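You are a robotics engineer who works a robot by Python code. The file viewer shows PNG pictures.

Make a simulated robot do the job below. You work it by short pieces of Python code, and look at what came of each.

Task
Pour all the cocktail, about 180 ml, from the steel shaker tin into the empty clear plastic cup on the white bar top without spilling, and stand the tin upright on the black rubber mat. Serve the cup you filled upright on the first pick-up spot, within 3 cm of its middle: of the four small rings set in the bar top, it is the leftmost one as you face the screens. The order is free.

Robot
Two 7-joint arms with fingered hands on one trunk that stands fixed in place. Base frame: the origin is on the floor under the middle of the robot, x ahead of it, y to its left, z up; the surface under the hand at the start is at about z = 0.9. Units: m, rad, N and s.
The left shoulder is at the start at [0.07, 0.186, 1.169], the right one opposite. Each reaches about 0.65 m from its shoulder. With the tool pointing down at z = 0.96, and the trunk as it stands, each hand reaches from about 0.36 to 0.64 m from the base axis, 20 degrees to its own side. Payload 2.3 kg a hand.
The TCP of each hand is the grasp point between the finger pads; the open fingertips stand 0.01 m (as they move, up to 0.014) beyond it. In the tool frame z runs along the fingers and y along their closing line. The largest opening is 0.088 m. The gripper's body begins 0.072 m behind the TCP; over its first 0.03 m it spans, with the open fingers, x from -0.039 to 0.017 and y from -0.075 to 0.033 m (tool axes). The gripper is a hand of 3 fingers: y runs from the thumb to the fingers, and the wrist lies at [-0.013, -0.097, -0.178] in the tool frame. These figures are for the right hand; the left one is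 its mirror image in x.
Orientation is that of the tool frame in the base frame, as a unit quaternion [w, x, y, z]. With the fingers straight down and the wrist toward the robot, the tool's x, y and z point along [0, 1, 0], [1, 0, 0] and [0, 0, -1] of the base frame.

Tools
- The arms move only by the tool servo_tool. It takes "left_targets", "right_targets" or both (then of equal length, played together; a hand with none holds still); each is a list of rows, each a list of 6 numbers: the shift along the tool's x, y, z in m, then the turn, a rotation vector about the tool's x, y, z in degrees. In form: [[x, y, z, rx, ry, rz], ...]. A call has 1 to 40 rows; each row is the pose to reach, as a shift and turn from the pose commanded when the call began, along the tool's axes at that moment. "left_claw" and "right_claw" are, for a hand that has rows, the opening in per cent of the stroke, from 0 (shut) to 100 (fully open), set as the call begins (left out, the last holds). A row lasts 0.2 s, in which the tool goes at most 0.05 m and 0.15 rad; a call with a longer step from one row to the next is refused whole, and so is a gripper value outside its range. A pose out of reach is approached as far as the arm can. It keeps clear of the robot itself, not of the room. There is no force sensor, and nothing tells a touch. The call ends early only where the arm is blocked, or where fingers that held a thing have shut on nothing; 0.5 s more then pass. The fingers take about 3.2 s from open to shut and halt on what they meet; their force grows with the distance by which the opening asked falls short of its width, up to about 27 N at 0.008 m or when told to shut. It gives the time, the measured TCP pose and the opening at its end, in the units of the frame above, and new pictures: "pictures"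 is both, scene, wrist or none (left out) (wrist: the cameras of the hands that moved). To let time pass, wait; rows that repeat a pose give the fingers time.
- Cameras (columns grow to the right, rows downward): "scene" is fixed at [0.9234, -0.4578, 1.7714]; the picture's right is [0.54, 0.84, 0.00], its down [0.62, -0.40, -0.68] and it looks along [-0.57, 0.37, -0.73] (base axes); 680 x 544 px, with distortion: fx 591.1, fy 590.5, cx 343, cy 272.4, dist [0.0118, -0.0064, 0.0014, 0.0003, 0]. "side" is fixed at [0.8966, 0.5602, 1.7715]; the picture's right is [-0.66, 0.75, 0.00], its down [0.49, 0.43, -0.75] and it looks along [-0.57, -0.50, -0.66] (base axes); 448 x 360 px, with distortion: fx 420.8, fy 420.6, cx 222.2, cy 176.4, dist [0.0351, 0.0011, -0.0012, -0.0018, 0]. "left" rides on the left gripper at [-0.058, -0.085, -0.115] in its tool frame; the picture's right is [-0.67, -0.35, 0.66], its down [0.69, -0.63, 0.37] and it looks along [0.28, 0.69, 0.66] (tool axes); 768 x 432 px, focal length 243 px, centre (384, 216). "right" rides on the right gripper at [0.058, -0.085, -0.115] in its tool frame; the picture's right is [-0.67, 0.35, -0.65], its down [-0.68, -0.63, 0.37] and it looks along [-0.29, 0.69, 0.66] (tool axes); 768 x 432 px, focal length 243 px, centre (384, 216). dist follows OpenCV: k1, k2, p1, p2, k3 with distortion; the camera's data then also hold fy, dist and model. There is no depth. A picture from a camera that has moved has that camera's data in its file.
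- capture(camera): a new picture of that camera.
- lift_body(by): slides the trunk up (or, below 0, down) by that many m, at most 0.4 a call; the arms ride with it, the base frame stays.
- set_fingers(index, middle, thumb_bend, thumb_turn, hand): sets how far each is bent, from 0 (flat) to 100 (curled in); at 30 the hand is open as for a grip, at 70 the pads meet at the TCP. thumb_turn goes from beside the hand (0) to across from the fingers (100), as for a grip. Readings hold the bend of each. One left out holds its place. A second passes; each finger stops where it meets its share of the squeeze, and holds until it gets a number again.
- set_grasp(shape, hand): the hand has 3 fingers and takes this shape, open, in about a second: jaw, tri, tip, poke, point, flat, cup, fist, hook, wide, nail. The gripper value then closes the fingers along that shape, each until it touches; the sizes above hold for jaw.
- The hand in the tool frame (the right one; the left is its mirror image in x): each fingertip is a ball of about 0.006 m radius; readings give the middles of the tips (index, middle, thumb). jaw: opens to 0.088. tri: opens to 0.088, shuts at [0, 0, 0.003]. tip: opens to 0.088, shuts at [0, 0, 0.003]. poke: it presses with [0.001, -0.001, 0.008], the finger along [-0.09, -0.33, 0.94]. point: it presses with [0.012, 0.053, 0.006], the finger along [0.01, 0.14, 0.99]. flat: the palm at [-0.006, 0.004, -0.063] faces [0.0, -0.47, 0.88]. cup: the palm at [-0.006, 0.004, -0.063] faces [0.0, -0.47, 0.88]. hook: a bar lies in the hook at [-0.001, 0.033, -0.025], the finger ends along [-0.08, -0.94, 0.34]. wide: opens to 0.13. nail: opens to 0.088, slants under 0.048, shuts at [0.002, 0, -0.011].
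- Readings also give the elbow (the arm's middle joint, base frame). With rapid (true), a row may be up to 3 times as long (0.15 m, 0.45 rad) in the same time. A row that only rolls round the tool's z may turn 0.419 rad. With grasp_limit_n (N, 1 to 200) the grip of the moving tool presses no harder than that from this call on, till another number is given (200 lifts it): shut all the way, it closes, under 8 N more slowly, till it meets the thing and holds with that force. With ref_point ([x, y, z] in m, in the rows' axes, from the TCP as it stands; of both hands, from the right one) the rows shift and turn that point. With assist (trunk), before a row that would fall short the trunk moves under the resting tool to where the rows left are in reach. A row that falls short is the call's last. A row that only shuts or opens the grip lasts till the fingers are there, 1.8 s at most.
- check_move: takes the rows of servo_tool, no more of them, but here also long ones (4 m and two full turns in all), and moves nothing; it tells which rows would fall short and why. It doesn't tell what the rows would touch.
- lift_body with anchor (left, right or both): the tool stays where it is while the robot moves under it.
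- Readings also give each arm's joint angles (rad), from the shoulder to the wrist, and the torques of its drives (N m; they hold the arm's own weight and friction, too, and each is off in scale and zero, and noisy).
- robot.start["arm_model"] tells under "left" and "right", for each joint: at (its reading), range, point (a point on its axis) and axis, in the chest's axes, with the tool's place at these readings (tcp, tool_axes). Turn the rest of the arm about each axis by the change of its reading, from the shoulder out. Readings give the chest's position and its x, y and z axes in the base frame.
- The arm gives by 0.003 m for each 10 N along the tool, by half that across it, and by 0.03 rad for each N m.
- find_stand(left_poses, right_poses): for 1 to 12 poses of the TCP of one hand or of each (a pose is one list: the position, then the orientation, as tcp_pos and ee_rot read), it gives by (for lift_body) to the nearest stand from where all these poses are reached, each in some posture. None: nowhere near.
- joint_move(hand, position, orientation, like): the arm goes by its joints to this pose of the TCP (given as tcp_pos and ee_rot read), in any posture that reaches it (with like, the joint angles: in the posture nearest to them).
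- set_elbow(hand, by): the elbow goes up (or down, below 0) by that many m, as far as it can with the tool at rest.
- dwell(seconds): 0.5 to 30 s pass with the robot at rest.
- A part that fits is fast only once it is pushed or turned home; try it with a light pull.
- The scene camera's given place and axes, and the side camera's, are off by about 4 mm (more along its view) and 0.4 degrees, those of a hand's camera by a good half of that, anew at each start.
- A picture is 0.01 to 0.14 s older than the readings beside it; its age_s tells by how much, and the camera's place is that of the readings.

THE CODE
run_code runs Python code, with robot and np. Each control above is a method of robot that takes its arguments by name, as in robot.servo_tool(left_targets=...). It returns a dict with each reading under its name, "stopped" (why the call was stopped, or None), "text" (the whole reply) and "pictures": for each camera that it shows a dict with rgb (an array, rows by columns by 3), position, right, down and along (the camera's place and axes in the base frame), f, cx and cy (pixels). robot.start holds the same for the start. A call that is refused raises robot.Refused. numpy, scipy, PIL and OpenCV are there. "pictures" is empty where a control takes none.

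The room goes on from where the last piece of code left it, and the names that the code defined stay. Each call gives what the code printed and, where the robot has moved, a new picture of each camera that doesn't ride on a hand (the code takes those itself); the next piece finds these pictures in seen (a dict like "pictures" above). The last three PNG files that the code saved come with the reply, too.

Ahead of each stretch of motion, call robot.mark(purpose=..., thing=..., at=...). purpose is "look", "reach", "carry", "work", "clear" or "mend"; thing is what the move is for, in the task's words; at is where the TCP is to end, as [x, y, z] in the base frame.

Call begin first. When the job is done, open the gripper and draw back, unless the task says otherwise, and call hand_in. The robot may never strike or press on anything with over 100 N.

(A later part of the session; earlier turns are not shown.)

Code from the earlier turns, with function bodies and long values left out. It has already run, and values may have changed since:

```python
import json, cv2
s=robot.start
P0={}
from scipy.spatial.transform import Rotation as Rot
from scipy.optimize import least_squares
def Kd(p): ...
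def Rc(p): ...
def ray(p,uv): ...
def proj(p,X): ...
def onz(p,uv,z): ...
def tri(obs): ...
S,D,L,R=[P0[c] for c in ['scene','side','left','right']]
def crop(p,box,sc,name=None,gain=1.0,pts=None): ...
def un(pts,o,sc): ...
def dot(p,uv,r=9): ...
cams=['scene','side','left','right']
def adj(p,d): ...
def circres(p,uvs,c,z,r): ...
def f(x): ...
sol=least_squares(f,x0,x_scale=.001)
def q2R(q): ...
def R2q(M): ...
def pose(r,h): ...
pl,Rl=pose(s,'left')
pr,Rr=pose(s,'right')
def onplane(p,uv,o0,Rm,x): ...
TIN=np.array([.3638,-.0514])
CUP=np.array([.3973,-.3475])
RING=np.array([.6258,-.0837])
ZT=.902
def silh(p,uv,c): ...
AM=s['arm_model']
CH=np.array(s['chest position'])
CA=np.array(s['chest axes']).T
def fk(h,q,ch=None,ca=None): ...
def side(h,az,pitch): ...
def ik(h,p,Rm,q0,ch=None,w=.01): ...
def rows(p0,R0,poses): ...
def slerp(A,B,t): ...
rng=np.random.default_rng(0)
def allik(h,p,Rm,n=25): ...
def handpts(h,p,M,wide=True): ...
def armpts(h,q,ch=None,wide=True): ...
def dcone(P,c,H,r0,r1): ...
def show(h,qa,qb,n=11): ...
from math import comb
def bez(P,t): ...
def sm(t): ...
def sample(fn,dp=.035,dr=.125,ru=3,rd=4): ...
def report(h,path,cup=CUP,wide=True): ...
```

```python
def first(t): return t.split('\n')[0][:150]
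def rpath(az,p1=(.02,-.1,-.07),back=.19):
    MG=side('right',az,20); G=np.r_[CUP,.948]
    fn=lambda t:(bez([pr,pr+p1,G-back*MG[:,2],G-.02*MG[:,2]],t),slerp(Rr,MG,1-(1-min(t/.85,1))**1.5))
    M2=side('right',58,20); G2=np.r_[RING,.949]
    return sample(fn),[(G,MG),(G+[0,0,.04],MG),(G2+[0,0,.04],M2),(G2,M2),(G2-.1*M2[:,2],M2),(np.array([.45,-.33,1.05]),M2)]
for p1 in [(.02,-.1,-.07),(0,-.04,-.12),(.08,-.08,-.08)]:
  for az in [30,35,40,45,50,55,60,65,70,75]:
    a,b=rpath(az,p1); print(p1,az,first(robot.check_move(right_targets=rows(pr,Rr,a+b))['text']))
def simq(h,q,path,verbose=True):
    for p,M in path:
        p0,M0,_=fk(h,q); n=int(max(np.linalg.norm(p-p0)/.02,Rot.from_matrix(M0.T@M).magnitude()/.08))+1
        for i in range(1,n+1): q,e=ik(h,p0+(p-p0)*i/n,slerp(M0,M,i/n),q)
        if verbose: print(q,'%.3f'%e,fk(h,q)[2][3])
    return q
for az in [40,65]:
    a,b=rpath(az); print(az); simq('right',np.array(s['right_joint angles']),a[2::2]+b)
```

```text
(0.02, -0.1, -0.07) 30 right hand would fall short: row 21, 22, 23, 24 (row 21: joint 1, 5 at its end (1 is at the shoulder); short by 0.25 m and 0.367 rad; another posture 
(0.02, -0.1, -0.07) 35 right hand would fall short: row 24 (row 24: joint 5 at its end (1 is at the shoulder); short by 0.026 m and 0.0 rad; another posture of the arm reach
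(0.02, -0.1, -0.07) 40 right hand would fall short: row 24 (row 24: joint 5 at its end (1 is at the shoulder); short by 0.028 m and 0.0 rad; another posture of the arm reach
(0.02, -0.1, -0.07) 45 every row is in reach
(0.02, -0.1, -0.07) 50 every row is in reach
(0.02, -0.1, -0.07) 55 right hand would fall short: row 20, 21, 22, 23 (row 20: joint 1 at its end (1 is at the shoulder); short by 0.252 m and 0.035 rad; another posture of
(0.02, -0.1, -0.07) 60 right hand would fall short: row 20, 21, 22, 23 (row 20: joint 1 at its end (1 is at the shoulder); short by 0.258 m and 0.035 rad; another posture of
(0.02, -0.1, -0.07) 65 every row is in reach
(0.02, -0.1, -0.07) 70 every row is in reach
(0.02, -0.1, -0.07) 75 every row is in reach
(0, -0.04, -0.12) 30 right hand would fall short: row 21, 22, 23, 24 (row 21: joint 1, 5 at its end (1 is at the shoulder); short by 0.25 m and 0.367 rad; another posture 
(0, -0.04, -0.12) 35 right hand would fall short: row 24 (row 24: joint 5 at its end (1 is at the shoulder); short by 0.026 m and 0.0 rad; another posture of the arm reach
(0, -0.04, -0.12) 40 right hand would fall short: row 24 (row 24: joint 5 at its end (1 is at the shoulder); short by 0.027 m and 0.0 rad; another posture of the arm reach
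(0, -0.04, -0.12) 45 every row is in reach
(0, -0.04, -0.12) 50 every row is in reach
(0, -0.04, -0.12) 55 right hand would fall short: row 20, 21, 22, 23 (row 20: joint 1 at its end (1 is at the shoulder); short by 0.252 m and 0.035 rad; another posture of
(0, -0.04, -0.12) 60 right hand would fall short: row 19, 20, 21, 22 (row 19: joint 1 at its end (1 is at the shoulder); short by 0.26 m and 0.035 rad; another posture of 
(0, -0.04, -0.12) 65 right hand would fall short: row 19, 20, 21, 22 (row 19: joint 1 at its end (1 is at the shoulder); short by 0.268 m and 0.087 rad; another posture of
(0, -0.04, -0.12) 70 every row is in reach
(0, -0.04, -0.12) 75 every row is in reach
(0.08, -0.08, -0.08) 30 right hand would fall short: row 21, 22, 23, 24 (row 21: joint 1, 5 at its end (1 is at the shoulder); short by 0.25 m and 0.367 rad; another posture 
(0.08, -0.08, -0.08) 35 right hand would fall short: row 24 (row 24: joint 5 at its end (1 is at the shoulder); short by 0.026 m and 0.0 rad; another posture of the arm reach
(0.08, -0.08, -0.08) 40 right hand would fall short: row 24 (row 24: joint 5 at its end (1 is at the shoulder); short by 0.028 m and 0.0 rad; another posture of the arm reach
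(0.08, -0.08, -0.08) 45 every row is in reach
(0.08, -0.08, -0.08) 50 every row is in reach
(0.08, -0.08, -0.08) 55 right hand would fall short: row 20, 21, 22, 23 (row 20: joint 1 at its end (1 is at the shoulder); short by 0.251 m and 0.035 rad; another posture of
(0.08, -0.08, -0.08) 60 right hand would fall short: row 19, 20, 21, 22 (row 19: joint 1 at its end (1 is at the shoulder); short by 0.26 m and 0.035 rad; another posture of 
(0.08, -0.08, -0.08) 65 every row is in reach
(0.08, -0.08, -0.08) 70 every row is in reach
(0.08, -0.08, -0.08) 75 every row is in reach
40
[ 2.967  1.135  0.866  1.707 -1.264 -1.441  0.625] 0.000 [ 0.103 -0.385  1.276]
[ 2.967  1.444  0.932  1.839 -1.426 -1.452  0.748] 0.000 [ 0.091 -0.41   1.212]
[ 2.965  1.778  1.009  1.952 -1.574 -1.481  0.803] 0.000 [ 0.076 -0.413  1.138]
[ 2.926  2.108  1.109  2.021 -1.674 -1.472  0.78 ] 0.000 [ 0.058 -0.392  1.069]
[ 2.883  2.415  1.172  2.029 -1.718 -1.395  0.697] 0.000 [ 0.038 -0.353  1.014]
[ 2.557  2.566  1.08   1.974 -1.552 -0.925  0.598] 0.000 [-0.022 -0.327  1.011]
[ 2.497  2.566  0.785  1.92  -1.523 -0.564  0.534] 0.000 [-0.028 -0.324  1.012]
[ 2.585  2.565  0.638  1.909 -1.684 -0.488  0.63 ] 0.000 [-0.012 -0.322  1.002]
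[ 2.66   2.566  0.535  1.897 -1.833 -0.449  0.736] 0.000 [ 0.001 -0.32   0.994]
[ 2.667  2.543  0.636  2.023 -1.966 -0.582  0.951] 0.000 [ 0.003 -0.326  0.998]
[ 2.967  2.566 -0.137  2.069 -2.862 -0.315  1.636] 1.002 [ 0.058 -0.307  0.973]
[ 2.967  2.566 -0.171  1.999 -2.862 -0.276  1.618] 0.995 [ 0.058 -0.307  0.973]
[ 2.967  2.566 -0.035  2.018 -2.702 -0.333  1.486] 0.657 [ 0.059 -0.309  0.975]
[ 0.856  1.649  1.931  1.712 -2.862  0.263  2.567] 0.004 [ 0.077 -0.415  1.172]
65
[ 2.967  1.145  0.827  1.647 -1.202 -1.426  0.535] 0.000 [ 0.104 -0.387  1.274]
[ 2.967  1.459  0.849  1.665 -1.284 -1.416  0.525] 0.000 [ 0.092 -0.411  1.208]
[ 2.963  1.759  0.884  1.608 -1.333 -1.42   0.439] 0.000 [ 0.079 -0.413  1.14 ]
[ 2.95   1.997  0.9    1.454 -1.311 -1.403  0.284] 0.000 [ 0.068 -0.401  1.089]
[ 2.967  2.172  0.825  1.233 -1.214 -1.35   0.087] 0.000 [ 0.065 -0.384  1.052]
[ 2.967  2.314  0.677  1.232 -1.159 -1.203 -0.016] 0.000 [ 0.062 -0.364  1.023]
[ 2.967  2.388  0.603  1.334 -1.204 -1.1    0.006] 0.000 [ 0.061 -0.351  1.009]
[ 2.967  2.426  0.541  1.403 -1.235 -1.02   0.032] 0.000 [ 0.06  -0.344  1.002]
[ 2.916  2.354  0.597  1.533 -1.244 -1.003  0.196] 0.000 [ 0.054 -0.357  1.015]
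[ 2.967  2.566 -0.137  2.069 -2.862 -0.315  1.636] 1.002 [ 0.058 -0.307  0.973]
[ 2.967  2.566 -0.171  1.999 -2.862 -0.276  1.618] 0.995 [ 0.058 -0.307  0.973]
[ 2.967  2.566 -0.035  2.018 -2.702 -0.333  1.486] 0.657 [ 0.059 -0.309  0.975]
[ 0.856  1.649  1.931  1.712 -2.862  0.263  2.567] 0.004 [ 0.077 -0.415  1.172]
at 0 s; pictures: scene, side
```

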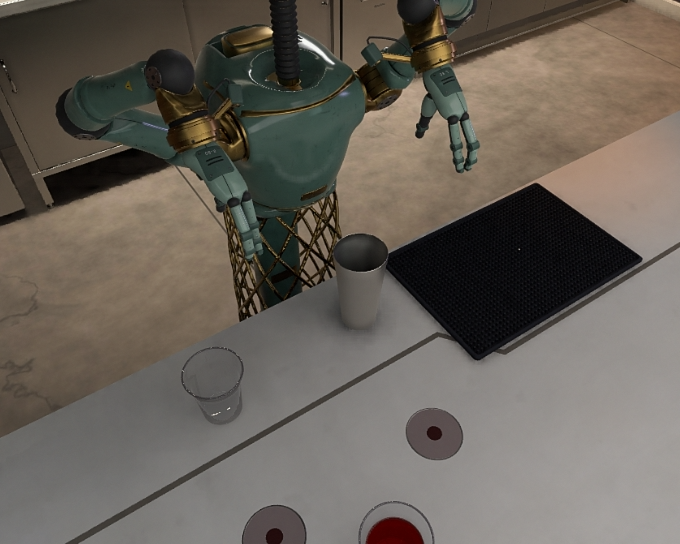

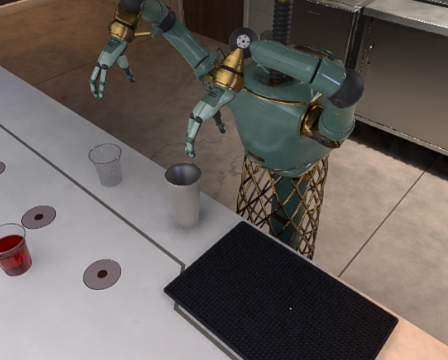

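```python
for az,W,pit in [(30,[.34,-.385,1.08],25),(35,[.35,-.39,1.08],30),(25,[.35,-.38,1.08],30)]:
  for q0 in ([.6,1.0,2.0,2.,-.8,.6,-.1],[1.3,1.0,1.5,2.,-.8,.6,.3]):
    MW=side('right',az,pit); W=np.array(W)
    q,e=ik('right',W,MW,np.array(q0)); print(az,q,e)
    show('right',s['right_joint angles'],q,7)
    MG=side('right',az,20); G=np.r_[CUP,.948]
    a=sample(lambda t:(bez([W,W+[-.02,-.015,-.04],G-.12*MG[:,2],G],t),slerp(MW,MG,min(t/.7,1))))
    M2=side('right',52,20); G2=np.r_[RING,.949]
    simq('right',q,a[1::2]+[(G,MG),(G+[0,0,.04],MG),((G+G2)/2+[0,0,.04],slerp(MG,M2,.5)),(G2+[0,0,.04],M2),(G2,M2),(G2-.1*M2[:,2],M2),(np.array([.45,-.33,1.05]),MG)])
```

```text
ow [-0.04  -0.373  1.243] tin 0.227 cup 0.081 tab 0.164
[ 1.185  2.273  1.472  2.301 -0.655  0.226  0.394] 0.000 [-0.052 -0.375  1.215]
[ 1.638  2.249  0.968  2.185 -0.976  0.214  0.44 ] 0.000 [-0.058 -0.375  1.146]
[ 1.797  1.974  0.638  2.097 -0.973  0.504  0.449] 0.000 [-0.002 -0.401  1.133]
[ 1.872  1.728  0.45   2.044 -0.912  0.717  0.521] 0.000 [ 0.051 -0.413  1.141]
[ 1.876  1.682  0.424  2.035 -0.902  0.754  0.544] 0.000 [ 0.06  -0.414  1.143]
[ 1.773  1.85   0.747  2.165 -0.652  0.588  0.228] 0.000 [ 0.026 -0.41   1.142]
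[ 1.69   1.04   0.802  1.923 -0.391  0.861  0.4  ] 0.000 [ 0.2   -0.374  1.168]
[ 1.533  0.385  0.964  1.119 -0.268  0.49   0.502] 0.000 [ 0.288 -0.254  1.147]
[ 1.375  0.333  1.028  0.952 -0.459  0.465  0.619] 0.000 [ 0.285 -0.241  1.113]
[ 1.572  0.783  0.947  1.541 -0.485  0.577  0.525] 0.000 [ 0.244 -0.334  1.155]
[ 1.967  1.7    0.872  2.179 -0.049  0.654 -0.214] 0.000 [ 0.064 -0.414  1.15 ]
35 [ 0.905  2.249  1.817  2.223 -0.435  0.102  0.3  ] 0.00019078967136445371
 0.0 [ 0.368 -0.258  1.245] wrist [ 0.271 -0.271  1.422] elbow [ 0.11  -0.358  1.315] tin 0.234 cup 0.237 tab 0.340
 0.2 [ 0.39  -0.208  1.18 ] wrist [ 0.312 -0.303  1.343] elbow [ 0.135 -0.386  1.26 ] tin 0.157 cup 0.195 tab 0.271
 0.3 [ 0.395 -0.188  1.145] wrist [ 0.318 -0.335  1.263] elbow [ 0.126 -0.405  1.205] tin 0.124 cup 0.171 tab 0.235
 0.5 [ 0.398 -0.208  1.124] wrist [ 0.294 -0.366  1.196] elbow [ 0.089 -0.414  1.17 ] tin 0.118 cup 0.123 tab 0.211
 0.7 [ 0.395 -0.259  1.103] wrist [ 0.249 -0.39   1.155] elbow [ 0.038 -0.413  1.165] tin 0.142 cup 0.087 tab 0.186
 0.8 [ 0.378 -0.327  1.085] wrist [ 0.2   -0.403  1.144] elbow [-0.007 -0.401  1.195] tin 0.186 cup 0.058 tab 0.165
 1.0 [ 0.35 -0.39  1.08] wrist [ 0.163 -0.403  1.158] elbow [-0.027 -0.377  1.25 ] tin 0.234 cup 0.079 tab 0.165
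[ 1.162  2.224  1.565  2.192 -0.53   0.064  0.258] 0.000 [-0.042 -0.381  1.216]
[ 1.803  2.274  0.966  2.077 -0.707 -0.031  0.114] 0.000 [-0.058 -0.372  1.125]
[ 2.119  2.193  0.583  2.011 -0.778  0.123  0.071] 0.000 [-0.026 -0.379  1.088]
[ 2.294  2.1    0.357  1.976 -0.766  0.25   0.062] 0.000 [ 0.002 -0.387  1.08 ]
[ 2.325  2.088  0.32   1.97  -0.762  0.267  0.061] 0.000 [ 0.006 -0.388  1.079]
[ 2.043  1.986  0.619  2.098 -0.552  0.33   0.001] 0.000 [ 0.006 -0.4    1.115]
[ 1.851  0.956  0.562  1.9   -0.472  0.854  0.6  ] 0.000 [ 0.211 -0.365  1.189]
[ 1.611  0.323  0.775  1.119 -0.291  0.519  0.708] 0.000 [ 0.292 -0.243  1.161]
[ 1.451  0.278  0.819  0.952 -0.444  0.508  0.808] 0.000 [ 0.29  -0.232  1.126]
[ 1.697  0.701  0.726  1.541 -0.525  0.641  0.729] 0.000 [ 0.255 -0.321  1.174]
[ 2.201  1.772  0.7    2.117  0.08   0.486 -0.424] 0.000 [ 0.054 -0.412  1.135]
35 [ 0.885  2.252  1.825  2.222 -0.555  0.109  0.426] 0.00032429332299317124
 0.0 [ 0.368 -0.258  1.245] wrist [ 0.271 -0.271  1.422] elbow [ 0.11  -0.358  1.315] tin 0.234 cup 0.237 tab 0.340
 0.2 [ 0.392 -0.211  1.179] wrist [ 0.313 -0.303  1.342] elbow [ 0.135 -0.386  1.259] tin 0.160 cup 0.193 tab 0.270
 0.3 [ 0.399 -0.193  1.142] wrist [ 0.319 -0.336  1.261] elbow [ 0.126 -0.405  1.205] tin 0.123 cup 0.167 tab 0.230
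 0.5 [ 0.401 -0.213  1.117] wrist [ 0.294 -0.366  1.195] elbow [ 0.088 -0.414  1.169] tin 0.118 cup 0.120 tab 0.203
 0.7 [ 0.396 -0.264  1.096] wrist [ 0.248 -0.391  1.154] elbow [ 0.037 -0.413  1.166] tin 0.143 cup 0.077 tab 0.177
 0.8 [ 0.377 -0.33   1.08 ] wrist [ 0.199 -0.404  1.143] elbow [-0.007 -0.4    1.197] tin 0.188 cup 0.052 tab 0.159
 1.0 [ 0.35 -0.39  1.08] wrist [ 0.163 -0.403  1.158] elbow [-0.025 -0.377  1.253] tin 0.234 cup 0.079 tab 0.165
[ 1.145  2.224  1.572  2.192 -0.656  0.07   0.388] 0.000 [-0.041 -0.381  1.218]
[ 1.81   2.277  0.965  2.077 -0.84  -0.035  0.244] 0.000 [-0.058 -0.372  1.123]
[ 2.094  2.171  0.585  2.011 -0.901  0.144  0.211] 0.000 [-0.024 -0.381  1.092]
[ 2.258  2.053  0.351  1.976 -0.867  0.289  0.2  ] 0.000 [ 0.006 -0.392  1.088]
[ 2.29   2.038  0.312  1.97  -0.861  0.309  0.198] 0.000 [ 0.011 -0.393  1.088]
[ 1.993  1.959  0.644  2.098 -0.619  0.35   0.09 ] 0.000 [ 0.009 -0.402  1.121]
[ 1.819  0.983  0.613  1.9   -0.467  0.838  0.559] 0.000 [ 0.208 -0.368  1.184]
[ 1.596  0.338  0.814  1.119 -0.287  0.513  0.665] 0.000 [ 0.291 -0.245  1.158]
[ 1.436  0.291  0.863  0.952 -0.448  0.499  0.769] 0.000 [ 0.289 -0.234  1.123]
[ 1.672  0.721  0.772  1.541 -0.518  0.627  0.686] 0.000 [ 0.252 -0.324  1.17 ]
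[ 2.145  1.759  0.745  2.117  0.055  0.485 -0.387] 0.000 [ 0.055 -0.413  1.139]
25 [ 0.697  2.296  1.947  2.421 -0.203  0.457  0.242] 0.00024879339694624966
 0.0 [ 0.368 -0.258  1.245] wrist [ 0.271 -0.271  1.422] elbow [ 0.11  -0.358  1.315] tin 0.234 cup 0.237 tab 0.340
 0.2 [ 0.388 -0.191  1.179] wrist [ 0.313 -0.297  1.335] elbow [ 0.137 -0.386  1.256] tin 0.144 cup 0.199 tab 0.270
 0.3 [ 0.391 -0.164  1.154] wrist [ 0.315 -0.325  1.251] elbow [ 0.125 -0.406  1.2  ] tin 0.110 cup 0.174 tab 0.241
 0.5 [ 0.397 -0.188  1.142] wrist [ 0.285 -0.351  1.186] elbow [ 0.083 -0.415  1.168] tin 0.105 cup 0.125 tab 0.226
 0.7 [ 0.399 -0.248  1.122] wrist [ 0.238 -0.368  1.15 ] elbow [ 0.031 -0.412  1.173] tin 0.128 cup 0.099 tab 0.197
 0.8 [ 0.382 -0.32   1.097] wrist [ 0.192 -0.372  1.145] elbow [-0.007 -0.397  1.214] tin 0.170 cup 0.068 tab 0.175
 1.0 [ 0.35 -0.38  1.08] wrist [ 0.164 -0.36   1.158] elbow [-0.012 -0.371  1.278] tin 0.216 cup 0.076 tab 0.165
[ 0.867  2.246  1.708  2.402 -0.399  0.462  0.291] 0.000 [-0.024 -0.378  1.251]
[ 1.151  2.095  1.187  2.293 -0.923  0.609  0.569] 0.000 [-0.022 -0.394  1.199]
[ 1.167  1.771  1.054  2.172 -0.887  0.867  0.568] 0.000 [ 0.041 -0.413  1.168]
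[ 1.176  1.608  1.053  2.101 -0.793  0.941  0.532] 0.000 [ 0.075 -0.415  1.153]
[ 1.177  1.586  1.054  2.09  -0.779  0.949  0.527] 0.000 [ 0.08  -0.414  1.151]
[ 1.232  1.728  1.17   2.223 -0.627  0.84   0.346] 0.000 [ 0.052 -0.415  1.164]
[ 1.338  1.119  1.259  1.942 -0.311  0.865  0.13 ] 0.000 [ 0.184 -0.382  1.134]
[ 1.369  0.455  1.309  1.119 -0.195  0.449  0.118] 0.000 [ 0.279 -0.266  1.119]
[ 1.214  0.388  1.413  0.952 -0.435  0.389  0.241] 0.000 [ 0.274 -0.251  1.088]
[ 1.317  0.862  1.346  1.541 -0.365  0.491  0.158] 0.000 [ 0.228 -0.344  1.121]
[ 1.467  1.631  1.325  2.23  -0.089  0.832 -0.088] 0.000 [ 0.077 -0.415  1.162]
25 [ 0.735  2.287  1.93   2.421 -0.155  0.452  0.179] 0.00047561020411190696
 0.0 [ 0.368 -0.258  1.245] wrist [ 0.271 -0.271  1.422] elbow [ 0.11  -0.358  1.315] tin 0.234 cup 0.237 tab 0.340
 0.2 [ 0.387 -0.19   1.18 ] wrist [ 0.313 -0.297  1.336] elbow [ 0.137 -0.386  1.257] tin 0.144 cup 0.200 tab 0.272
 0.3 [ 0.389 -0.162  1.157] wrist [ 0.315 -0.325  1.253] elbow [ 0.126 -0.406  1.201] tin 0.111 cup 0.177 tab 0.243
 0.5 [ 0.396 -0.185  1.146] wrist [ 0.286 -0.35   1.189] elbow [ 0.084 -0.415  1.168] tin 0.106 cup 0.128 tab 0.226
 0.7 [ 0.399 -0.245  1.127] wrist [ 0.239 -0.367  1.152] elbow [ 0.032 -0.412  1.171] tin 0.127 cup 0.101 tab 0.200
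 0.8 [ 0.383 -0.317  1.1  ] wrist [ 0.193 -0.371  1.145] elbow [-0.007 -0.398  1.211] tin 0.169 cup 0.072 tab 0.179
 1.0 [ 0.35 -0.38  1.08] wrist [ 0.164 -0.36   1.158] elbow [-0.015 -0.372  1.273] tin 0.216 cup 0.076 tab 0.165
[ 0.912  2.242  1.687  2.402 -0.351  0.451  0.229] 0.000 [-0.028 -0.379  1.246]
[ 1.249  2.117  1.132  2.293 -0.89   0.563  0.505] 0.000 [-0.03  -0.392  1.191]
[ 1.284  1.786  0.957  2.172 -0.884  0.844  0.543] 0.000 [ 0.036 -0.413  1.164]
[ 1.289  1.611  0.944  2.101 -0.793  0.938  0.527] 0.000 [ 0.074 -0.415  1.152]
[ 1.289  1.587  0.944  2.09  -0.779  0.948  0.525] 0.000 [ 0.08  -0.414  1.151]
[ 1.341  1.736  1.074  2.223 -0.621  0.828  0.324] 0.000 [ 0.049 -0.414  1.161]
[ 1.417  1.105  1.16   1.942 -0.319  0.877  0.18 ] 0.000 [ 0.188 -0.38   1.14 ]
[ 1.406  0.444  1.235  1.119 -0.214  0.456  0.201] 0.000 [ 0.281 -0.264  1.125]
[ 1.25   0.381  1.331  0.952 -0.447  0.404  0.326] 0.000 [ 0.277 -0.25   1.093]
[ 1.373  0.852  1.262  1.541 -0.396  0.506  0.237] 0.000 [ 0.232 -0.343  1.128]
[ 1.569  1.633  1.227  2.23  -0.086  0.832 -0.098] 0.000 [ 0.077 -0.415  1.16 ]
at 0 s; pictures: none, as the robot has not moved
```

```python
for az,azw,W,pit in [(27,24,[.355,-.385,1.075],15),(27,18,[.36,-.40,1.075],18),(30,20,[.36,-.41,1.07],18)]:
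    MW=side('right',azw,pit); W=np.array(W)
    q,e=ik('right',W,MW,np.array([1.3,1.7,1.3,2.3,-.5,.9,.3])); print(az,q,e)
    show('right',s['right_joint angles'],q,9)
    MG=side('right',az,20); G=np.r_[CUP,.948]
    a=sample(lambda t:(bez([W,W+[-.03,-.01,-.04],G-.11*MG[:,2],G],t),slerp(MW,MG,min(t/.7,1))))
    M2=side('right',52,20); G2=np.r_[RING,.949]
    simq('right',q,a[1::2]+[(G,MG),(G+[0,0,.04],MG),((G+G2)/2+[0,0,.04],slerp(MG,M2,.5)),(G2,M2)])
    report('right',a)
```

```text
27 [ 1.264  2.167  1.409  2.362 -0.539  0.486  0.342] 0.00013528146264580695
 0.0 [ 0.368 -0.258  1.245] wrist [ 0.271 -0.271  1.422] elbow [ 0.11  -0.358  1.315] tin 0.234 cup 0.237 tab 0.340
 0.1 [ 0.392 -0.218  1.196] wrist [ 0.303 -0.292  1.363] elbow [ 0.129 -0.378  1.278] tin 0.177 cup 0.204 tab 0.290
 0.2 [ 0.402 -0.189  1.165] wrist [ 0.317 -0.311  1.302] elbow [ 0.132 -0.395  1.238] tin 0.133 cup 0.182 tab 0.254
 0.4 [ 0.408 -0.177  1.146] wrist [ 0.314 -0.328  1.244] elbow [ 0.121 -0.407  1.202] tin 0.106 cup 0.166 tab 0.230
 0.5 [ 0.413 -0.187  1.134] wrist [ 0.296 -0.343  1.193] elbow [ 0.097 -0.413  1.173] tin 0.096 cup 0.127 tab 0.216
 0.6 [ 0.415 -0.219  1.121] wrist [ 0.268 -0.355  1.153] elbow [ 0.064 -0.415  1.157] tin 0.105 cup 0.096 tab 0.200
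 0.8 [ 0.409 -0.267  1.105] wrist [ 0.232 -0.364  1.125] elbow [ 0.027 -0.411  1.156] tin 0.131 cup 0.079 tab 0.175
 0.9 [ 0.39  -0.325  1.087] wrist [ 0.193 -0.368  1.11 ] elbow [-0.008 -0.402  1.17 ] tin 0.171 cup 0.062 tab 0.158
 1.0 [ 0.355 -0.385  1.075] wrist [ 0.156 -0.368  1.109] elbow [-0.036 -0.387  1.198] tin 0.219 cup 0.067 tab 0.153
[ 1.349  2.203  1.272  2.336 -0.679  0.434  0.391] 0.000 [-0.047 -0.383  1.187]
[ 1.519  2.173  0.962  2.239 -0.961  0.432  0.486] 0.000 [-0.045 -0.385  1.161]
[ 1.594  1.864  0.732  2.142 -0.915  0.7    0.487] 0.000 [ 0.018 -0.409  1.15 ]
[ 1.6    1.646  0.658  2.079 -0.84   0.861  0.533] 0.000 [ 0.067 -0.414  1.15 ]
[ 1.598  1.614  0.652  2.069 -0.827  0.881  0.541] 0.000 [ 0.074 -0.414  1.15 ]
[ 1.609  1.788  0.855  2.201 -0.632  0.724  0.271] 0.000 [ 0.037 -0.412  1.152]
[ 1.595  1.066  0.931  1.935 -0.351  0.881  0.31 ] 0.000 [ 0.196 -0.377  1.157]
[ 1.346  0.348  1.101  0.952 -0.459  0.45   0.551] 0.000 [ 0.283 -0.244  1.108]
[ 0.351 -0.386  1.07 ] wr [ 0.152 -0.369  1.105] d 0.211 tin 0.221 cup 0.064 tab 0.149
[ 0.343 -0.389  1.057] wr [ 0.143 -0.373  1.093] d 0.215 tin 0.227 cup 0.058 tab 0.137
[ 0.332 -0.39   1.032] wr [ 0.133 -0.377  1.073] d 0.223 tin 0.233 cup 0.053 tab 0.115
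[ 0.332 -0.385  1.002] wr [ 0.135 -0.375  1.048] d 0.234 tin 0.232 cup 0.050 tab 0.085
[ 0.347 -0.375  0.978] wr [ 0.15  -0.366  1.027] d 0.243 tin 0.220 cup 0.043 tab 0.061
[ 0.367 -0.363  0.963] wr [ 0.17  -0.355  1.012] d 0.252 tin 0.207 cup 0.032 tab 0.046
[ 0.383 -0.355  0.954] wr [ 0.186 -0.346  1.003] d 0.259 tin 0.198 cup 0.021 tab 0.037
[ 0.393 -0.349  0.95 ] wr [ 0.196 -0.341  0.998] d 0.263 tin 0.192 cup 0.014 tab 0.033
[ 0.397 -0.347  0.948] wr [ 0.2   -0.339  0.997] d 0.265 tin 0.190 cup 0.011 tab 0.031
27 [ 1.162  2.131  1.529  2.381 -0.307  0.619  0.191] 0.0001803205035912626
 0.0 [ 0.368 -0.258  1.245] wrist [ 0.271 -0.271  1.422] elbow [ 0.11  -0.358  1.315] tin 0.234 cup 0.237 tab 0.340
 0.1 [ 0.391 -0.21   1.198] wrist [ 0.303 -0.289  1.363] elbow [ 0.13  -0.378  1.278] tin 0.172 cup 0.208 tab 0.291
 0.2 [ 0.4   -0.175  1.172] wrist [ 0.317 -0.306  1.303] elbow [ 0.135 -0.394  1.239] tin 0.129 cup 0.192 tab 0.259
 0.4 [ 0.406 -0.163  1.161] wrist [ 0.315 -0.323  1.246] elbow [ 0.124 -0.406  1.203] tin 0.103 cup 0.174 tab 0.242
 0.5 [ 0.415 -0.177  1.154] wrist [ 0.298 -0.337  1.196] elbow [ 0.101 -0.413  1.175] tin 0.096 cup 0.137 tab 0.232
 0.6 [ 0.422 -0.216  1.142] wrist [ 0.27  -0.349  1.157] elbow [ 0.068 -0.415  1.161] tin 0.106 cup 0.106 tab 0.210
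 0.8 [ 0.419 -0.272  1.121] wrist [ 0.236 -0.358  1.131] elbow [ 0.033 -0.412  1.162] tin 0.134 cup 0.086 tab 0.184
 0.9 [ 0.399 -0.336  1.096] wrist [ 0.199 -0.362  1.118] elbow [-0.    -0.404  1.178] tin 0.177 cup 0.072 tab 0.167
 1.0 [ 0.36  -0.4    1.075] wrist [ 0.165 -0.361  1.118] elbow [-0.025 -0.391  1.208] tin 0.229 cup 0.062 tab 0.158
[ 1.254  2.166  1.367  2.345 -0.489  0.536  0.272] 0.000 [-0.037 -0.387  1.198]
[ 1.494  2.157  0.988  2.232 -0.907  0.45   0.457] 0.000 [-0.042 -0.387  1.164]
[ 1.577  1.862  0.747  2.14  -0.919  0.7    0.496] 0.000 [ 0.019 -0.409  1.151]
[ 1.581  1.645  0.675  2.079 -0.84   0.862  0.535] 0.000 [ 0.067 -0.415  1.15 ]
[ 1.579  1.613  0.67   2.069 -0.827  0.882  0.542] 0.000 [ 0.074 -0.414  1.15 ]
[ 1.594  1.785  0.867  2.201 -0.634  0.727  0.276] 0.000 [ 0.038 -0.413  1.152]
[ 1.585  1.07   0.943  1.935 -0.35   0.879  0.303] 0.000 [ 0.196 -0.377  1.156]
[ 1.342  0.35   1.111  0.952 -0.459  0.448  0.541] 0.000 [ 0.283 -0.244  1.108]
[ 0.356 -0.401  1.07 ] wr [ 0.161 -0.364  1.113] d 0.208 tin 0.232 cup 0.059 tab 0.153
[ 0.347 -0.403  1.056] wr [ 0.151 -0.371  1.1  ] d 0.214 tin 0.236 cup 0.051 tab 0.139
[ 0.336 -0.401  1.032] wr [ 0.139 -0.377  1.077] d 0.223 tin 0.241 cup 0.045 tab 0.115
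[ 0.334 -0.392  1.003] wr [ 0.137 -0.377  1.05 ] d 0.235 tin 0.236 cup 0.046 tab 0.086
[ 0.348 -0.377  0.979] wr [ 0.151 -0.369  1.027] d 0.245 tin 0.223 cup 0.041 tab 0.062
[ 0.367 -0.364  0.963] wr [ 0.17  -0.356  1.012] d 0.252 tin 0.208 cup 0.032 tab 0.046
[ 0.383 -0.355  0.954] wr [ 0.186 -0.346  1.003] d 0.259 tin 0.198 cup 0.021 tab 0.038
[ 0.393 -0.35   0.95 ] wr [ 0.196 -0.341  0.998] d 0.263 tin 0.192 cup 0.014 tab 0.033
[ 0.397 -0.347  0.948] wr [ 0.2   -0.339  0.997] d 0.265 tin 0.190 cup 0.011 tab 0.031
30 [ 1.187  2.135  1.491  2.302 -0.402  0.512  0.261] 0.00015181284414298747
 0.0 [ 0.368 -0.258  1.245] wrist [ 0.271 -0.271  1.422] elbow [ 0.11  -0.358  1.315] tin 0.234 cup 0.237 tab 0.340
 0.1 [ 0.392 -0.215  1.198] wrist [ 0.304 -0.291  1.364] elbow [ 0.13  -0.378  1.278] tin 0.176 cup 0.207 tab 0.292
 0.2 [ 0.403 -0.184  1.169] wrist [ 0.319 -0.311  1.304] elbow [ 0.134 -0.394  1.239] tin 0.133 cup 0.187 tab 0.258
 0.4 [ 0.41  -0.174  1.154] wrist [ 0.317 -0.329  1.246] elbow [ 0.124 -0.406  1.203] tin 0.107 cup 0.170 tab 0.237
 0.5 [ 0.419 -0.189  1.143] wrist [ 0.301 -0.346  1.195] elbow [ 0.1   -0.413  1.175] tin 0.100 cup 0.130 tab 0.224
 0.6 [ 0.424 -0.227  1.128] wrist [ 0.273 -0.36   1.155] elbow [ 0.068 -0.415  1.16 ] tin 0.112 cup 0.098 tab 0.203
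 0.8 [ 0.419 -0.282  1.108] wrist [ 0.238 -0.37   1.127] elbow [ 0.032 -0.412  1.16 ] tin 0.142 cup 0.078 tab 0.177
 0.9 [ 0.399 -0.346  1.086] wrist [ 0.2   -0.376  1.114] elbow [-0.001 -0.404  1.176] tin 0.187 cup 0.065 tab 0.160
 1.0 [ 0.36 -0.41  1.07] wrist [ 0.164 -0.378  1.113] elbow [-0.027 -0.391  1.205] tin 0.241 cup 0.057 tab 0.153
[ 1.316  2.171  1.321  2.259 -0.585  0.417  0.336] 0.000 [-0.04  -0.387  1.19 ]
[ 1.665  2.211  0.929  2.153 -0.976  0.266  0.458] 0.000 [-0.051 -0.38   1.143]
[ 1.794  1.962  0.636  2.091 -0.976  0.511  0.46 ] 0.000 [ 0.001 -0.402  1.133]
[ 1.86   1.723  0.459  2.043 -0.913  0.722  0.527] 0.000 [ 0.052 -0.413  1.141]
[ 1.863  1.679  0.435  2.035 -0.903  0.757  0.547] 0.000 [ 0.061 -0.414  1.144]
[ 1.765  1.847  0.752  2.165 -0.655  0.59   0.232] 0.000 [ 0.026 -0.41   1.142]
[ 1.686  1.042  0.808  1.923 -0.39   0.86   0.396] 0.000 [ 0.2   -0.374  1.167]
[ 1.385  0.327  1.002  0.952 -0.458  0.47   0.643] 0.000 [ 0.286 -0.24   1.115]
[ 0.356 -0.411  1.065] wr [ 0.16  -0.381  1.108] d 0.224 tin 0.243 cup 0.054 tab 0.148
[ 0.347 -0.412  1.051] wr [ 0.15  -0.388  1.095] d 0.230 tin 0.248 cup 0.048 tab 0.134
[ 0.336 -0.409  1.027] wr [ 0.139 -0.394  1.073] d 0.240 tin 0.251 cup 0.045 tab 0.110
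[ 0.336 -0.397  0.999] wr [ 0.138 -0.393  1.047] d 0.250 tin 0.244 cup 0.047 tab 0.082
[ 0.35  -0.38   0.977] wr [ 0.152 -0.382  1.026] d 0.257 tin 0.228 cup 0.041 tab 0.061
[ 0.368 -0.366  0.963] wr [ 0.171 -0.368  1.011] d 0.261 tin 0.212 cup 0.032 tab 0.046
[ 0.384 -0.356  0.954] wr [ 0.186 -0.358  1.003] d 0.266 tin 0.201 cup 0.021 tab 0.037
[ 0.394 -0.35   0.95 ] wr [ 0.196 -0.352  0.998] d 0.270 tin 0.195 cup 0.014 tab 0.033
[ 0.397 -0.347  0.948] wr [ 0.2   -0.349  0.997] d 0.271 tin 0.192 cup 0.011 tab 0.031
at 0 s; pictures: none, as the robot has not moved
```

```python
HT=.175; RT=.0455; HG=.07; HC=.107
# volume that stays in the tin at a tilt
hh,xx,yy=np.meshgrid(np.arange(.0025,HT,.001),np.arange(-.0455,.046,.001),np.arange(-.0455,.046,.001),indexing='ij')
ins=np.hypot(xx,yy)<.031+(.0448-.031)*hh/HT; hh,xx=hh[ins],xx[ins]
def vol(th): th=np.radians(th); return ((hh-HT)*np.cos(th)-(xx-.0448)*np.sin(th)<0).sum()*1e-3
print([(t,round(vol(t))) for t in [0,40,50,55,60,62,64,66,68,70,72,74,76,78,80,82,84,86]])
def pourpose(th,lip,az0,psi,pit=15,off=np.zeros(3)):
    d=np.array([np.cos(np.radians(psi)),np.sin(np.radians(psi)),0]); ax=np.cross([0,0,1],d)
    T=Rot.from_rotvec(ax*np.radians(th)).as_matrix(); M0=side('left',az0,pit)
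    return lip-T@(M0@off+d*RT+[0,0,HT-HG]),T@M0
def lpath(az):
    MG=side('left',az,15); G=np.r_[TIN,ZT+HG]
    return sample(lambda t:(bez([pl,pl+[.09,0,-.08],G-.17*MG[:,2]+[.02,0,0],G-.02*MG[:,2]],t),slerp(Rl,MG,1-(1-min(t/.85,1))**1.3))),G,MG
for az in [-80,-85,-90]:
  for az0,psi in [(-45,-105),(-55,-115),(-35,-95)]:
    a,G,MG=lpath(az); d=np.array([np.cos(np.radians(psi)),np.sin(np.radians(psi)),0]); lip=np.r_[RING,ZT+HC+.02]-.015*d
    b=[(G,MG),(G+[0,0,.04],MG),pourpose(20,lip-.06*d+[0,0,.06],az0,psi)]+[pourpose(t,lip,az0,psi) for t in (60,80,100,120)]+[pourpose(60,lip+[0,0,.02],az0,psi),(np.array([.46,.18,1.02]),side('left',-45,15)),(np.array([.46,.18,.98]),side('left',-45,15))]
    print(az,az0,len(a),first(robot.check_move(left_targets=rows(pl,Rl,a+b))['text']))
    if az==-85 and az0==-45: simq('left',np.array(s['left_joint angles']),a[1::2]+b); report('left',a+b,RING)
```

```text
[(0, 792), (40, 577), (50, 498), (55, 449), (60, 389), (62, 361), (64, 330), (66, 296), (68, 259), (70, 221), (72, 183), (74, 146), (76, 112), (78, 79), (80, 51), (82, 26), (84, 7), (86, 0)]
-80 -45 16 every row is in reach
-80 -55 16 left hand would fall short: row 19, 20, 25 (row 19: the arm is stretched; short by 0.02 m and 0.035 rad; another posture of the arm reaches the last p
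-80 -35 16 every row is in reach
-85 -45 16 every row is in reach
[ 2.543  0.427  1.322  1.48   1.908  1.433 -2.083] 0.000 [0.197 0.261 1.345]
[ 2.439  0.619  1.299  1.674  1.838  1.19  -1.943] 0.000 [0.203 0.301 1.316]
[ 2.318  0.841  1.248  1.916  1.689  0.902 -1.766] 0.000 [0.198 0.343 1.277]
[ 2.142  1.05   1.175  2.139  1.371  0.597 -1.507] 0.000 [0.186 0.374 1.232]
[ 1.648  1.197  1.33   2.278  0.652  0.38  -0.99 ] 0.000 [0.174 0.391 1.171]
[ 0.793  1.09   1.828  2.265 -0.208  0.355 -0.458] 0.000 [0.163 0.379 1.084]
[ 0.658  0.875  1.825  2.208 -0.361  0.477 -0.47 ] 0.000 [0.174 0.348 1.042]
[ 0.653  0.791  1.803  2.177 -0.375  0.526 -0.492] 0.000 [0.181 0.334 1.031]
[ 0.657  0.7    1.784  2.125 -0.381  0.563 -0.512] 0.000 [0.189 0.317 1.021]
[ 0.804  0.728  1.764  2.252 -0.201  0.681 -0.565] 0.000 [0.206 0.322 1.042]
[ 1.149  0.142  1.899  0.714 -0.436  0.473 -0.47 ] 0.000 [0.282 0.197 1.081]
[ 1.208  0.053  1.674  0.709 -0.597  0.694 -0.824] 0.000 [0.285 0.176 1.089]
[ 1.303  0.091  1.591  0.835 -0.532  0.776 -1.163] 0.000 [0.291 0.184 1.108]
[ 1.401  0.073  1.499  0.892 -0.485  0.824 -1.47 ] 0.000 [0.296 0.18  1.127]
[ 1.487  0.005  1.401  0.889 -0.446  0.84  -1.754] 0.000 [0.297 0.165 1.145]
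[ 1.241  0.094  1.698  0.805 -0.509  0.721 -0.931] 0.000 [0.288 0.185 1.096]
[ 0.653  1.231  2.02   2.238 -0.35   0.842 -0.13 ] 0.000 [0.135 0.395 1.098]
[ 0.549  1.16   1.996  2.118 -0.553  0.805 -0.012] 0.000 [0.135 0.388 1.079]
[0.397 0.067 1.249] wr [0.3   0.083 1.427] d 0.361 tin 0.185 cup 0.288 tab 0.344
[0.405 0.067 1.241] wr [0.307 0.095 1.416] d 0.355 tin 0.177 cup 0.279 tab 0.335
[0.415 0.068 1.226] wr [0.317 0.114 1.397] d 0.344 tin 0.162 cup 0.264 tab 0.319
[0.423 0.069 1.207] wr [0.323 0.135 1.371] d 0.329 tin 0.146 cup 0.248 tab 0.300
[0.428 0.071 1.186] wr [0.326 0.156 1.34 ] d 0.310 tin 0.129 cup 0.232 tab 0.278
[0.428 0.073 1.164] wr [0.325 0.175 1.306] d 0.291 tin 0.111 cup 0.217 tab 0.255
[0.426 0.073 1.141] wr [0.321 0.192 1.268] d 0.271 tin 0.095 cup 0.203 tab 0.230
[0.42  0.073 1.116] wr [0.314 0.206 1.227] d 0.252 tin 0.081 cup 0.191 tab 0.204
[0.411 0.07  1.09 ] wr [0.304 0.215 1.183] d 0.237 tin 0.071 cup 0.181 tab 0.177
[0.401 0.064 1.063] wr [0.291 0.218 1.138] d 0.227 tin 0.066 cup 0.174 tab 0.148
[0.388 0.051 1.035] wr [0.277 0.212 1.09 ] d 0.224 tin 0.061 cup 0.168 tab 0.119
[0.376 0.031 1.01 ] wr [0.264 0.196 1.047] d 0.230 tin 0.052 cup 0.163 tab 0.091
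[0.367 0.006 0.992] wr [0.255 0.172 1.026] d 0.235 tin 0.041 cup 0.158 tab 0.071
[ 0.364 -0.014  0.983] wr [0.252 0.152 1.017] d 0.240 tin 0.034 cup 0.154 tab 0.062
[ 0.362 -0.027  0.979] wr [0.251 0.139 1.012] d 0.244 tin 0.030 cup 0.152 tab 0.057
[ 0.362 -0.032  0.977] wr [0.25  0.134 1.011] d 0.246 tin 0.027 cup 0.150 tab 0.056
[ 0.364 -0.051  0.972] wr [0.252 0.115 1.006] d 0.255 tin 0.014 cup 0.145 tab 0.051
[ 0.364 -0.051  1.012] wr [0.252 0.115 1.046] d 0.232 tin 0.011 cup 0.140 tab 0.091
[0.666 0.065 1.006] wr [0.47  0.109 1.039] d 0.429 tin 0.114 cup 0.053 tab 0.077
[0.659 0.041 1.016] wr [0.459 0.066 1.036] d 0.429 tin 0.074 cup 0.057 tab 0.055
[0.658 0.038 1.056] wr [0.457 0.059 1.065] d 0.421 tin 0.065 cup 0.068 tab 0.087
[0.654 0.023 1.092] wr [0.452 0.042 1.09 ] d 0.417 tin 0.050 cup 0.075 tab 0.123
[ 0.647 -0.003  1.121] wr [0.446 0.019 1.107] d 0.417 tin 0.035 cup 0.081 tab 0.128
[0.659 0.041 1.036] wr [0.459 0.066 1.056] d 0.423 tin 0.073 cup 0.054 tab 0.075
[0.46 0.18 1.02] wr [0.267 0.235 1.054] d 0.235 tin 0.139 cup 0.254 tab 0.099
[0.46 0.18 0.98] wr [0.267 0.235 1.014] d 0.257 tin 0.142 cup 0.257 tab 0.059
-85 -55 16 left hand would fall short: row 19, 20 (row 19: the arm is stretched; short by 0.02 m and 0.035 rad; another posture of the arm reaches the last pose;
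-85 -35 16 every row is in reach
-90 -45 16 every row is in reach
-90 -55 16 left hand would fall short: row 19, 20, 21, 22, 23, 24, 25, 26 (row 19: the arm is stretched; short by 0.018 m and 0.035 rad; another posture of the a
-90 -35 16 every row is in reach
at 0 s; pictures: scene, side
```

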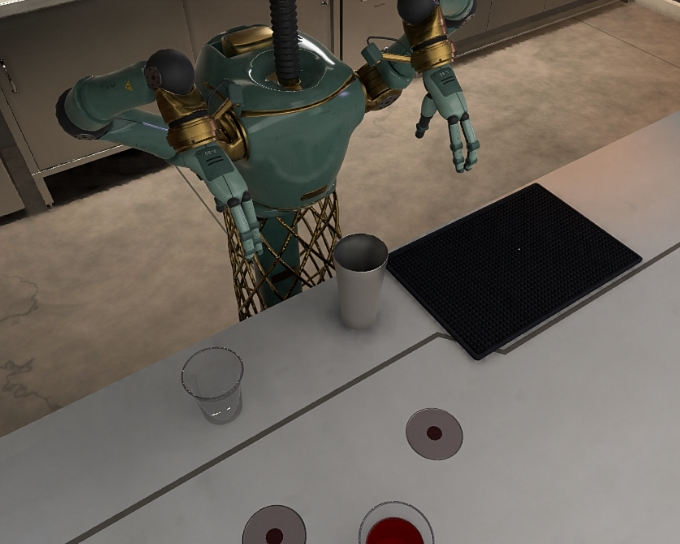

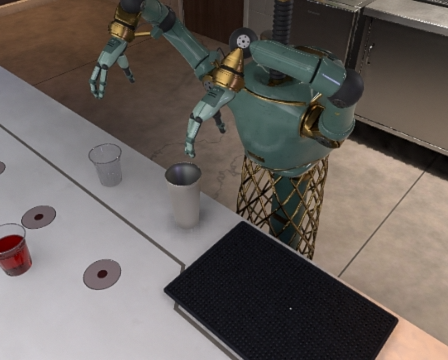

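```python
MG=side('right',27,20); G=np.r_[CUP,.948]
MW=side('right',24,15); W=np.array([.355,-.385,1.075])
robot.mark(purpose='reach',thing='empty clear plastic cup',at=G.tolist())
r=robot.set_grasp(shape='wide',hand='right')
r=robot.joint_move(hand='right',position=W.tolist(),orientation=R2q(MW),like=[1.2,2.167,1.45,2.362,-.539,.486,.342])
print(r['text'])
p,M=pose(r,'right')
a=sample(lambda t:(bez([W,W+[-.03,-.01,-.04],G-.11*MG[:,2],G],t),slerp(MW,MG,min(t/.7,1))),dp=.03)
M2=side('right',52,20); G2=np.r_[RING,.949]
print(robot.check_move(right_targets=rows(W,MW,a+[(G+[0,0,.04],MG),(G2+[0,0,.04],M2),(G2,M2),(G2-.1*M2[:,2],M2),(np.array([.45,-.33,1.03]),MG)]))['text'])
c=robot.capture(camera='right')['pictures']['right']
def circ(c,z,r,n=60): t=np.linspace(0,2*np.pi,n,endpoint=False); return np.c_[c[0]+r*np.cos(t),c[1]+r*np.sin(t),np.full(n,z)]
_=crop(c,(0,0,768,432),2,'a.png',1.4,proj(c,np.r_[circ(CUP,ZT+HC,.046),circ(CUP,ZT,.0316)]))
```

```text
time: 4.5
left_tcp_pos: [0.3938, 0.0664, 1.2522]
left_ee_rot: [-0.002, 0.707, 0.707, 0.0]
left_gripper_width: 0.0876
left_shape: jaw
left_bend: [30.0, 30.0, 30.0, 97.0]
left_fingertips: [[-0.0051, 0.0487, 0.0015], [0.0093, 0.0499, 0.0031], [0.0, -0.0503, 0.0014]]
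left_joint angles: [2.594, 0.375, 1.33, 1.44, 1.93, 1.525, -2.128]
left_joint torques: [4.2, 0.37, 2.26, -1.7, -0.27, -0.19, -0.01]
left_elbow: [0.1883, 0.2495, 1.3548]
right_tcp_pos: [0.3554, -0.385, 1.0738]
right_ee_rot: [-0.128, 0.777, 0.166, 0.594]
right_gripper_width: 0.1289
right_shape: wide
right_bend: [13.0, 15.0, 0.0, 100.0]
right_fingertips: [[0.0049, 0.0697, -0.0118], [-0.0081, 0.0711, -0.0102], [-0.0005, -0.0695, -0.0133]]
right_joint angles: [1.265, 2.185, 1.405, 2.384, -0.536, 0.485, 0.332]
right_joint torques: [-0.39, 1.68, 2.68, 0.22, -0.27, 0.26, -0.05]
right_elbow: [-0.0381, -0.3852, 1.2004]
trunk travel left (down, up): [-0.727, 0.113]
chest position: [0.0028, -0.0024, 1.169]
chest axes: [[1.0, 0.0, -0.0023], [0.0, 1.0, 0.0021], [0.0023, -0.0021, 1.0]]
every row is in reach
right fingertips at the last pose, as now bent (base frame): [[0.473, -0.397, 1.039], [0.47, -0.399, 1.025], [0.407, -0.273, 1.034]]
at 5 s; pictures: scene, side, a.png
```

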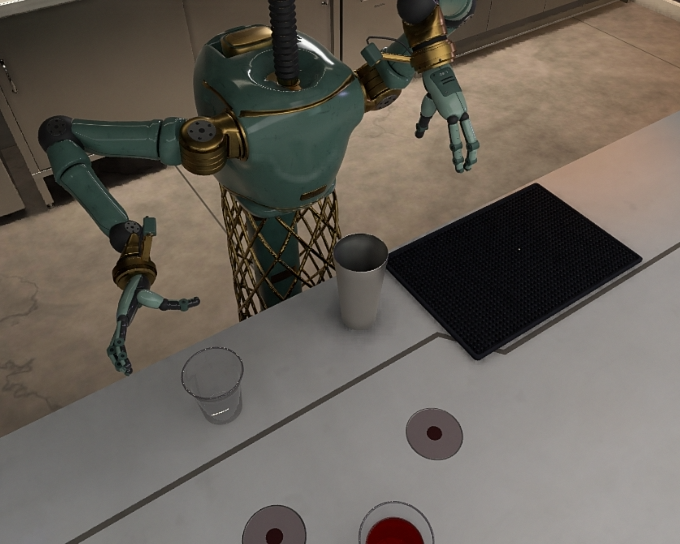

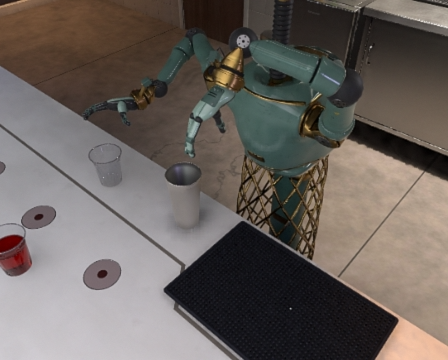

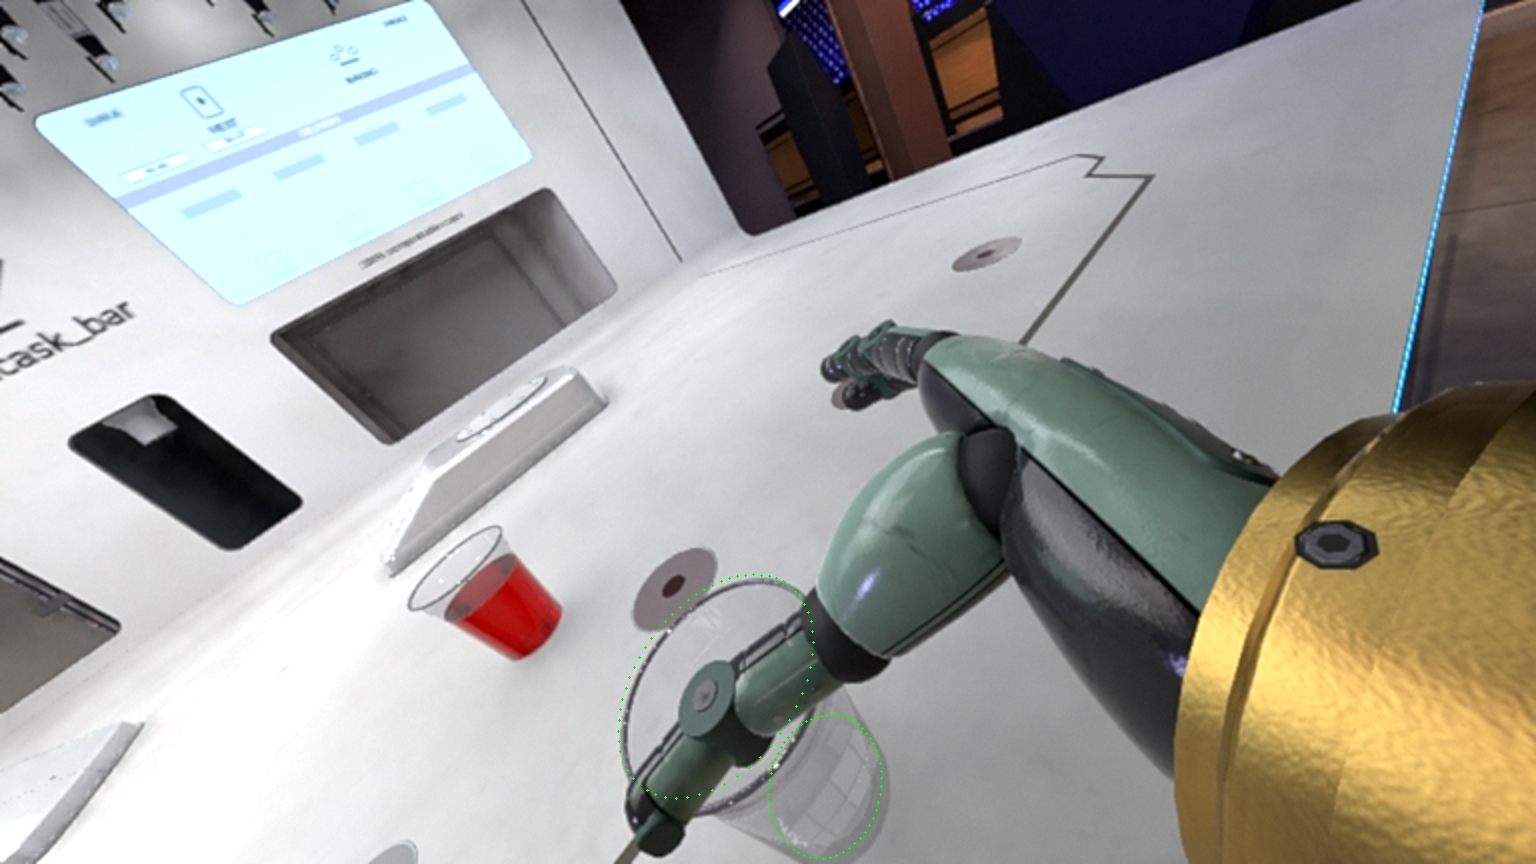

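```python
R1=c
ex={'rim':un([(624,735),(632,690),(665,628),(705,592),(750,579),(785,584),(803,598),(815,700),(795,745),(765,782),(731,803),(700,811)],(0,0),2),
'base':un([(887,770),(881,820),(860,852),(865,722),(790,855)],(0,0),2),'r2':dot(R1,(336,293))}
def f2(x):
    y=x[24:]; d=x[18:24]; T=Rc(R1).T@Rc(R)
    C=adj(R1,np.r_[T@d[:3],T@d[3:]])
    return np.r_[f(x),np.array(circres(C,ex['rim'],y[6:8],y[8],y[9]))/.8,np.array(circres(C,ex['base'],y[6:8],y[0],y[10]))/1.5,(proj(C,np.r_[y[13:15],y[0]+.001])[0]-ex['r2'])/.5]
sol=least_squares(f2,sol.x,x_scale=.001)
np.set_printoptions(precision=4)
print(sol.x[:24].reshape(4,6)); print(sol.x[24:]); print(np.sqrt(np.mean(sol.fun**2)), np.sqrt(np.diag(np.linalg.inv(sol.jac.T@sol.jac)))[24:])
print(sol.fun[-19:])
```

```text
[[ 0.0009  0.002   0.0022  0.0007 -0.0013 -0.008 ]
 [-0.     -0.0035 -0.0024  0.0002 -0.0055 -0.0002]
 [-0.0019  0.001  -0.0002  0.0028  0.0022  0.0014]
 [ 0.0007  0.0023 -0.0029  0.001   0.0021 -0.0018]]
[ 0.9018  0.3631 -0.0503  1.0771  0.0453  0.0309  0.3961 -0.3458  1.0084  0.0464  0.0318  0.6246 -0.0827  0.6236 -0.3738]
0.7173488320671397 [0.0012 0.001  0.0007 0.0011 0.0002 0.0006 0.0011 0.0007 0.001  0.0002 0.0005 0.0015 0.0008 0.0014 0.0009]
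[-0.0831  0.6674  2.5707  3.3334  1.0326  0.2606 -0.7246  0.1368  1.634   2.6815  1.4013 -0.1587 -0.4342 -1.2114 -1.0576  2.268   1.4134 -0.5943 -0.8743]
at 5 s; pictures: none, as the robot has not moved
```

```python
CAL={c_:sol.x[6*i:6*i+6] for i,c_ in enumerate(cams)}
TIN=np.array([.3631,-.0505]);CUP=np.array([.3957,-.3458]);RING=np.array([.6246,-.0830]);ZT=.901
CMD={'right':(W,MW),'left':(pl,Rl)}
def go(h,path,claw=None,**kw):
    global r
    k={h+'_targets':rows(*CMD[h],path)}
    if claw is not None: k[h+'_claw']=claw
    r=robot.servo_tool(**k,**kw); CMD[h]=path[-1]; p,M=pose(r,h)
    print('stopped',r['stopped'],'t',r['time'],'tcp',p,'err',p-path[-1][0],'roterr',np.degrees(Rot.from_matrix(M@path[-1][1].T).as_rotvec()))
    print({k:v for k,v in r.items() if (k.startswith(h) or k.startswith('chest p')) and 'tcp' not in k}, [l for l in r['text'].split('\n') if not l.startswith(('left_','right_','time','trunk travel','chest'))])
    return r
def cam(n):
    p=robot.capture(camera=n)['pictures'][n]; d=CAL[n]; T=Rc(p).T@Rc(P0[n]); return adj(p,np.r_[T@d[:3],T@d[3:]])
G=np.r_[CUP,.948]+.001*MG[:,2]
a=sample(lambda t:(bez([W,W+[-.03,-.01,-.04],G-.11*MG[:,2],G],t),slerp(MW,MG,min(t/.7,1))),dp=.03)
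go('right',a,claw=82)
c=cam('right'); ov=np.r_[circ(CUP,ZT+HC,.046),circ(CUP,ZT,.0316)]
_=crop(c,(200,100,600,432),3,'a.png',1.4,proj(c,ov))
c=cam('scene'); _=crop(c,(130,290,290,450),6,'b.png',1.5,proj(c,ov))
```

```text
stopped None t 7.0 tcp [ 0.3966 -0.3466  0.9466] err [ 0.0001 -0.0012 -0.0011] roterr [-0.1602 -0.0321 -0.1568]
{'right_ee_rot': [-0.132, 0.797, 0.191, 0.558], 'right_gripper_width': 0.1068, 'right_shape': 'wide', 'right_bend': [24.0, 24.0, 0.0, 100.0], 'right_fingertips': [[0.005, 0.0594, -0.003], [-0.0087, 0.0585, -0.0024], [-0.0011, -0.0576, -0.0036]], 'right_joint angles': [1.733, 1.627, 0.508, 2.096, -0.829, 0.904, 0.515], 'right_joint torques': [1.94, -0.25, 2.62, 0.83, -0.35, 0.34, -0.07], 'right_elbow': [0.0736, -0.4145, 1.1498], "right joints allow a turn about the tool's z of": [2.618, -5.236], 'chest position': [0.0033, -0.0034, 1.1681]} ["right joints allow a turn about the tool's z of: [2.618, -5.236]"]
at 7 s; pictures: scene, side, a.png, b.png
```

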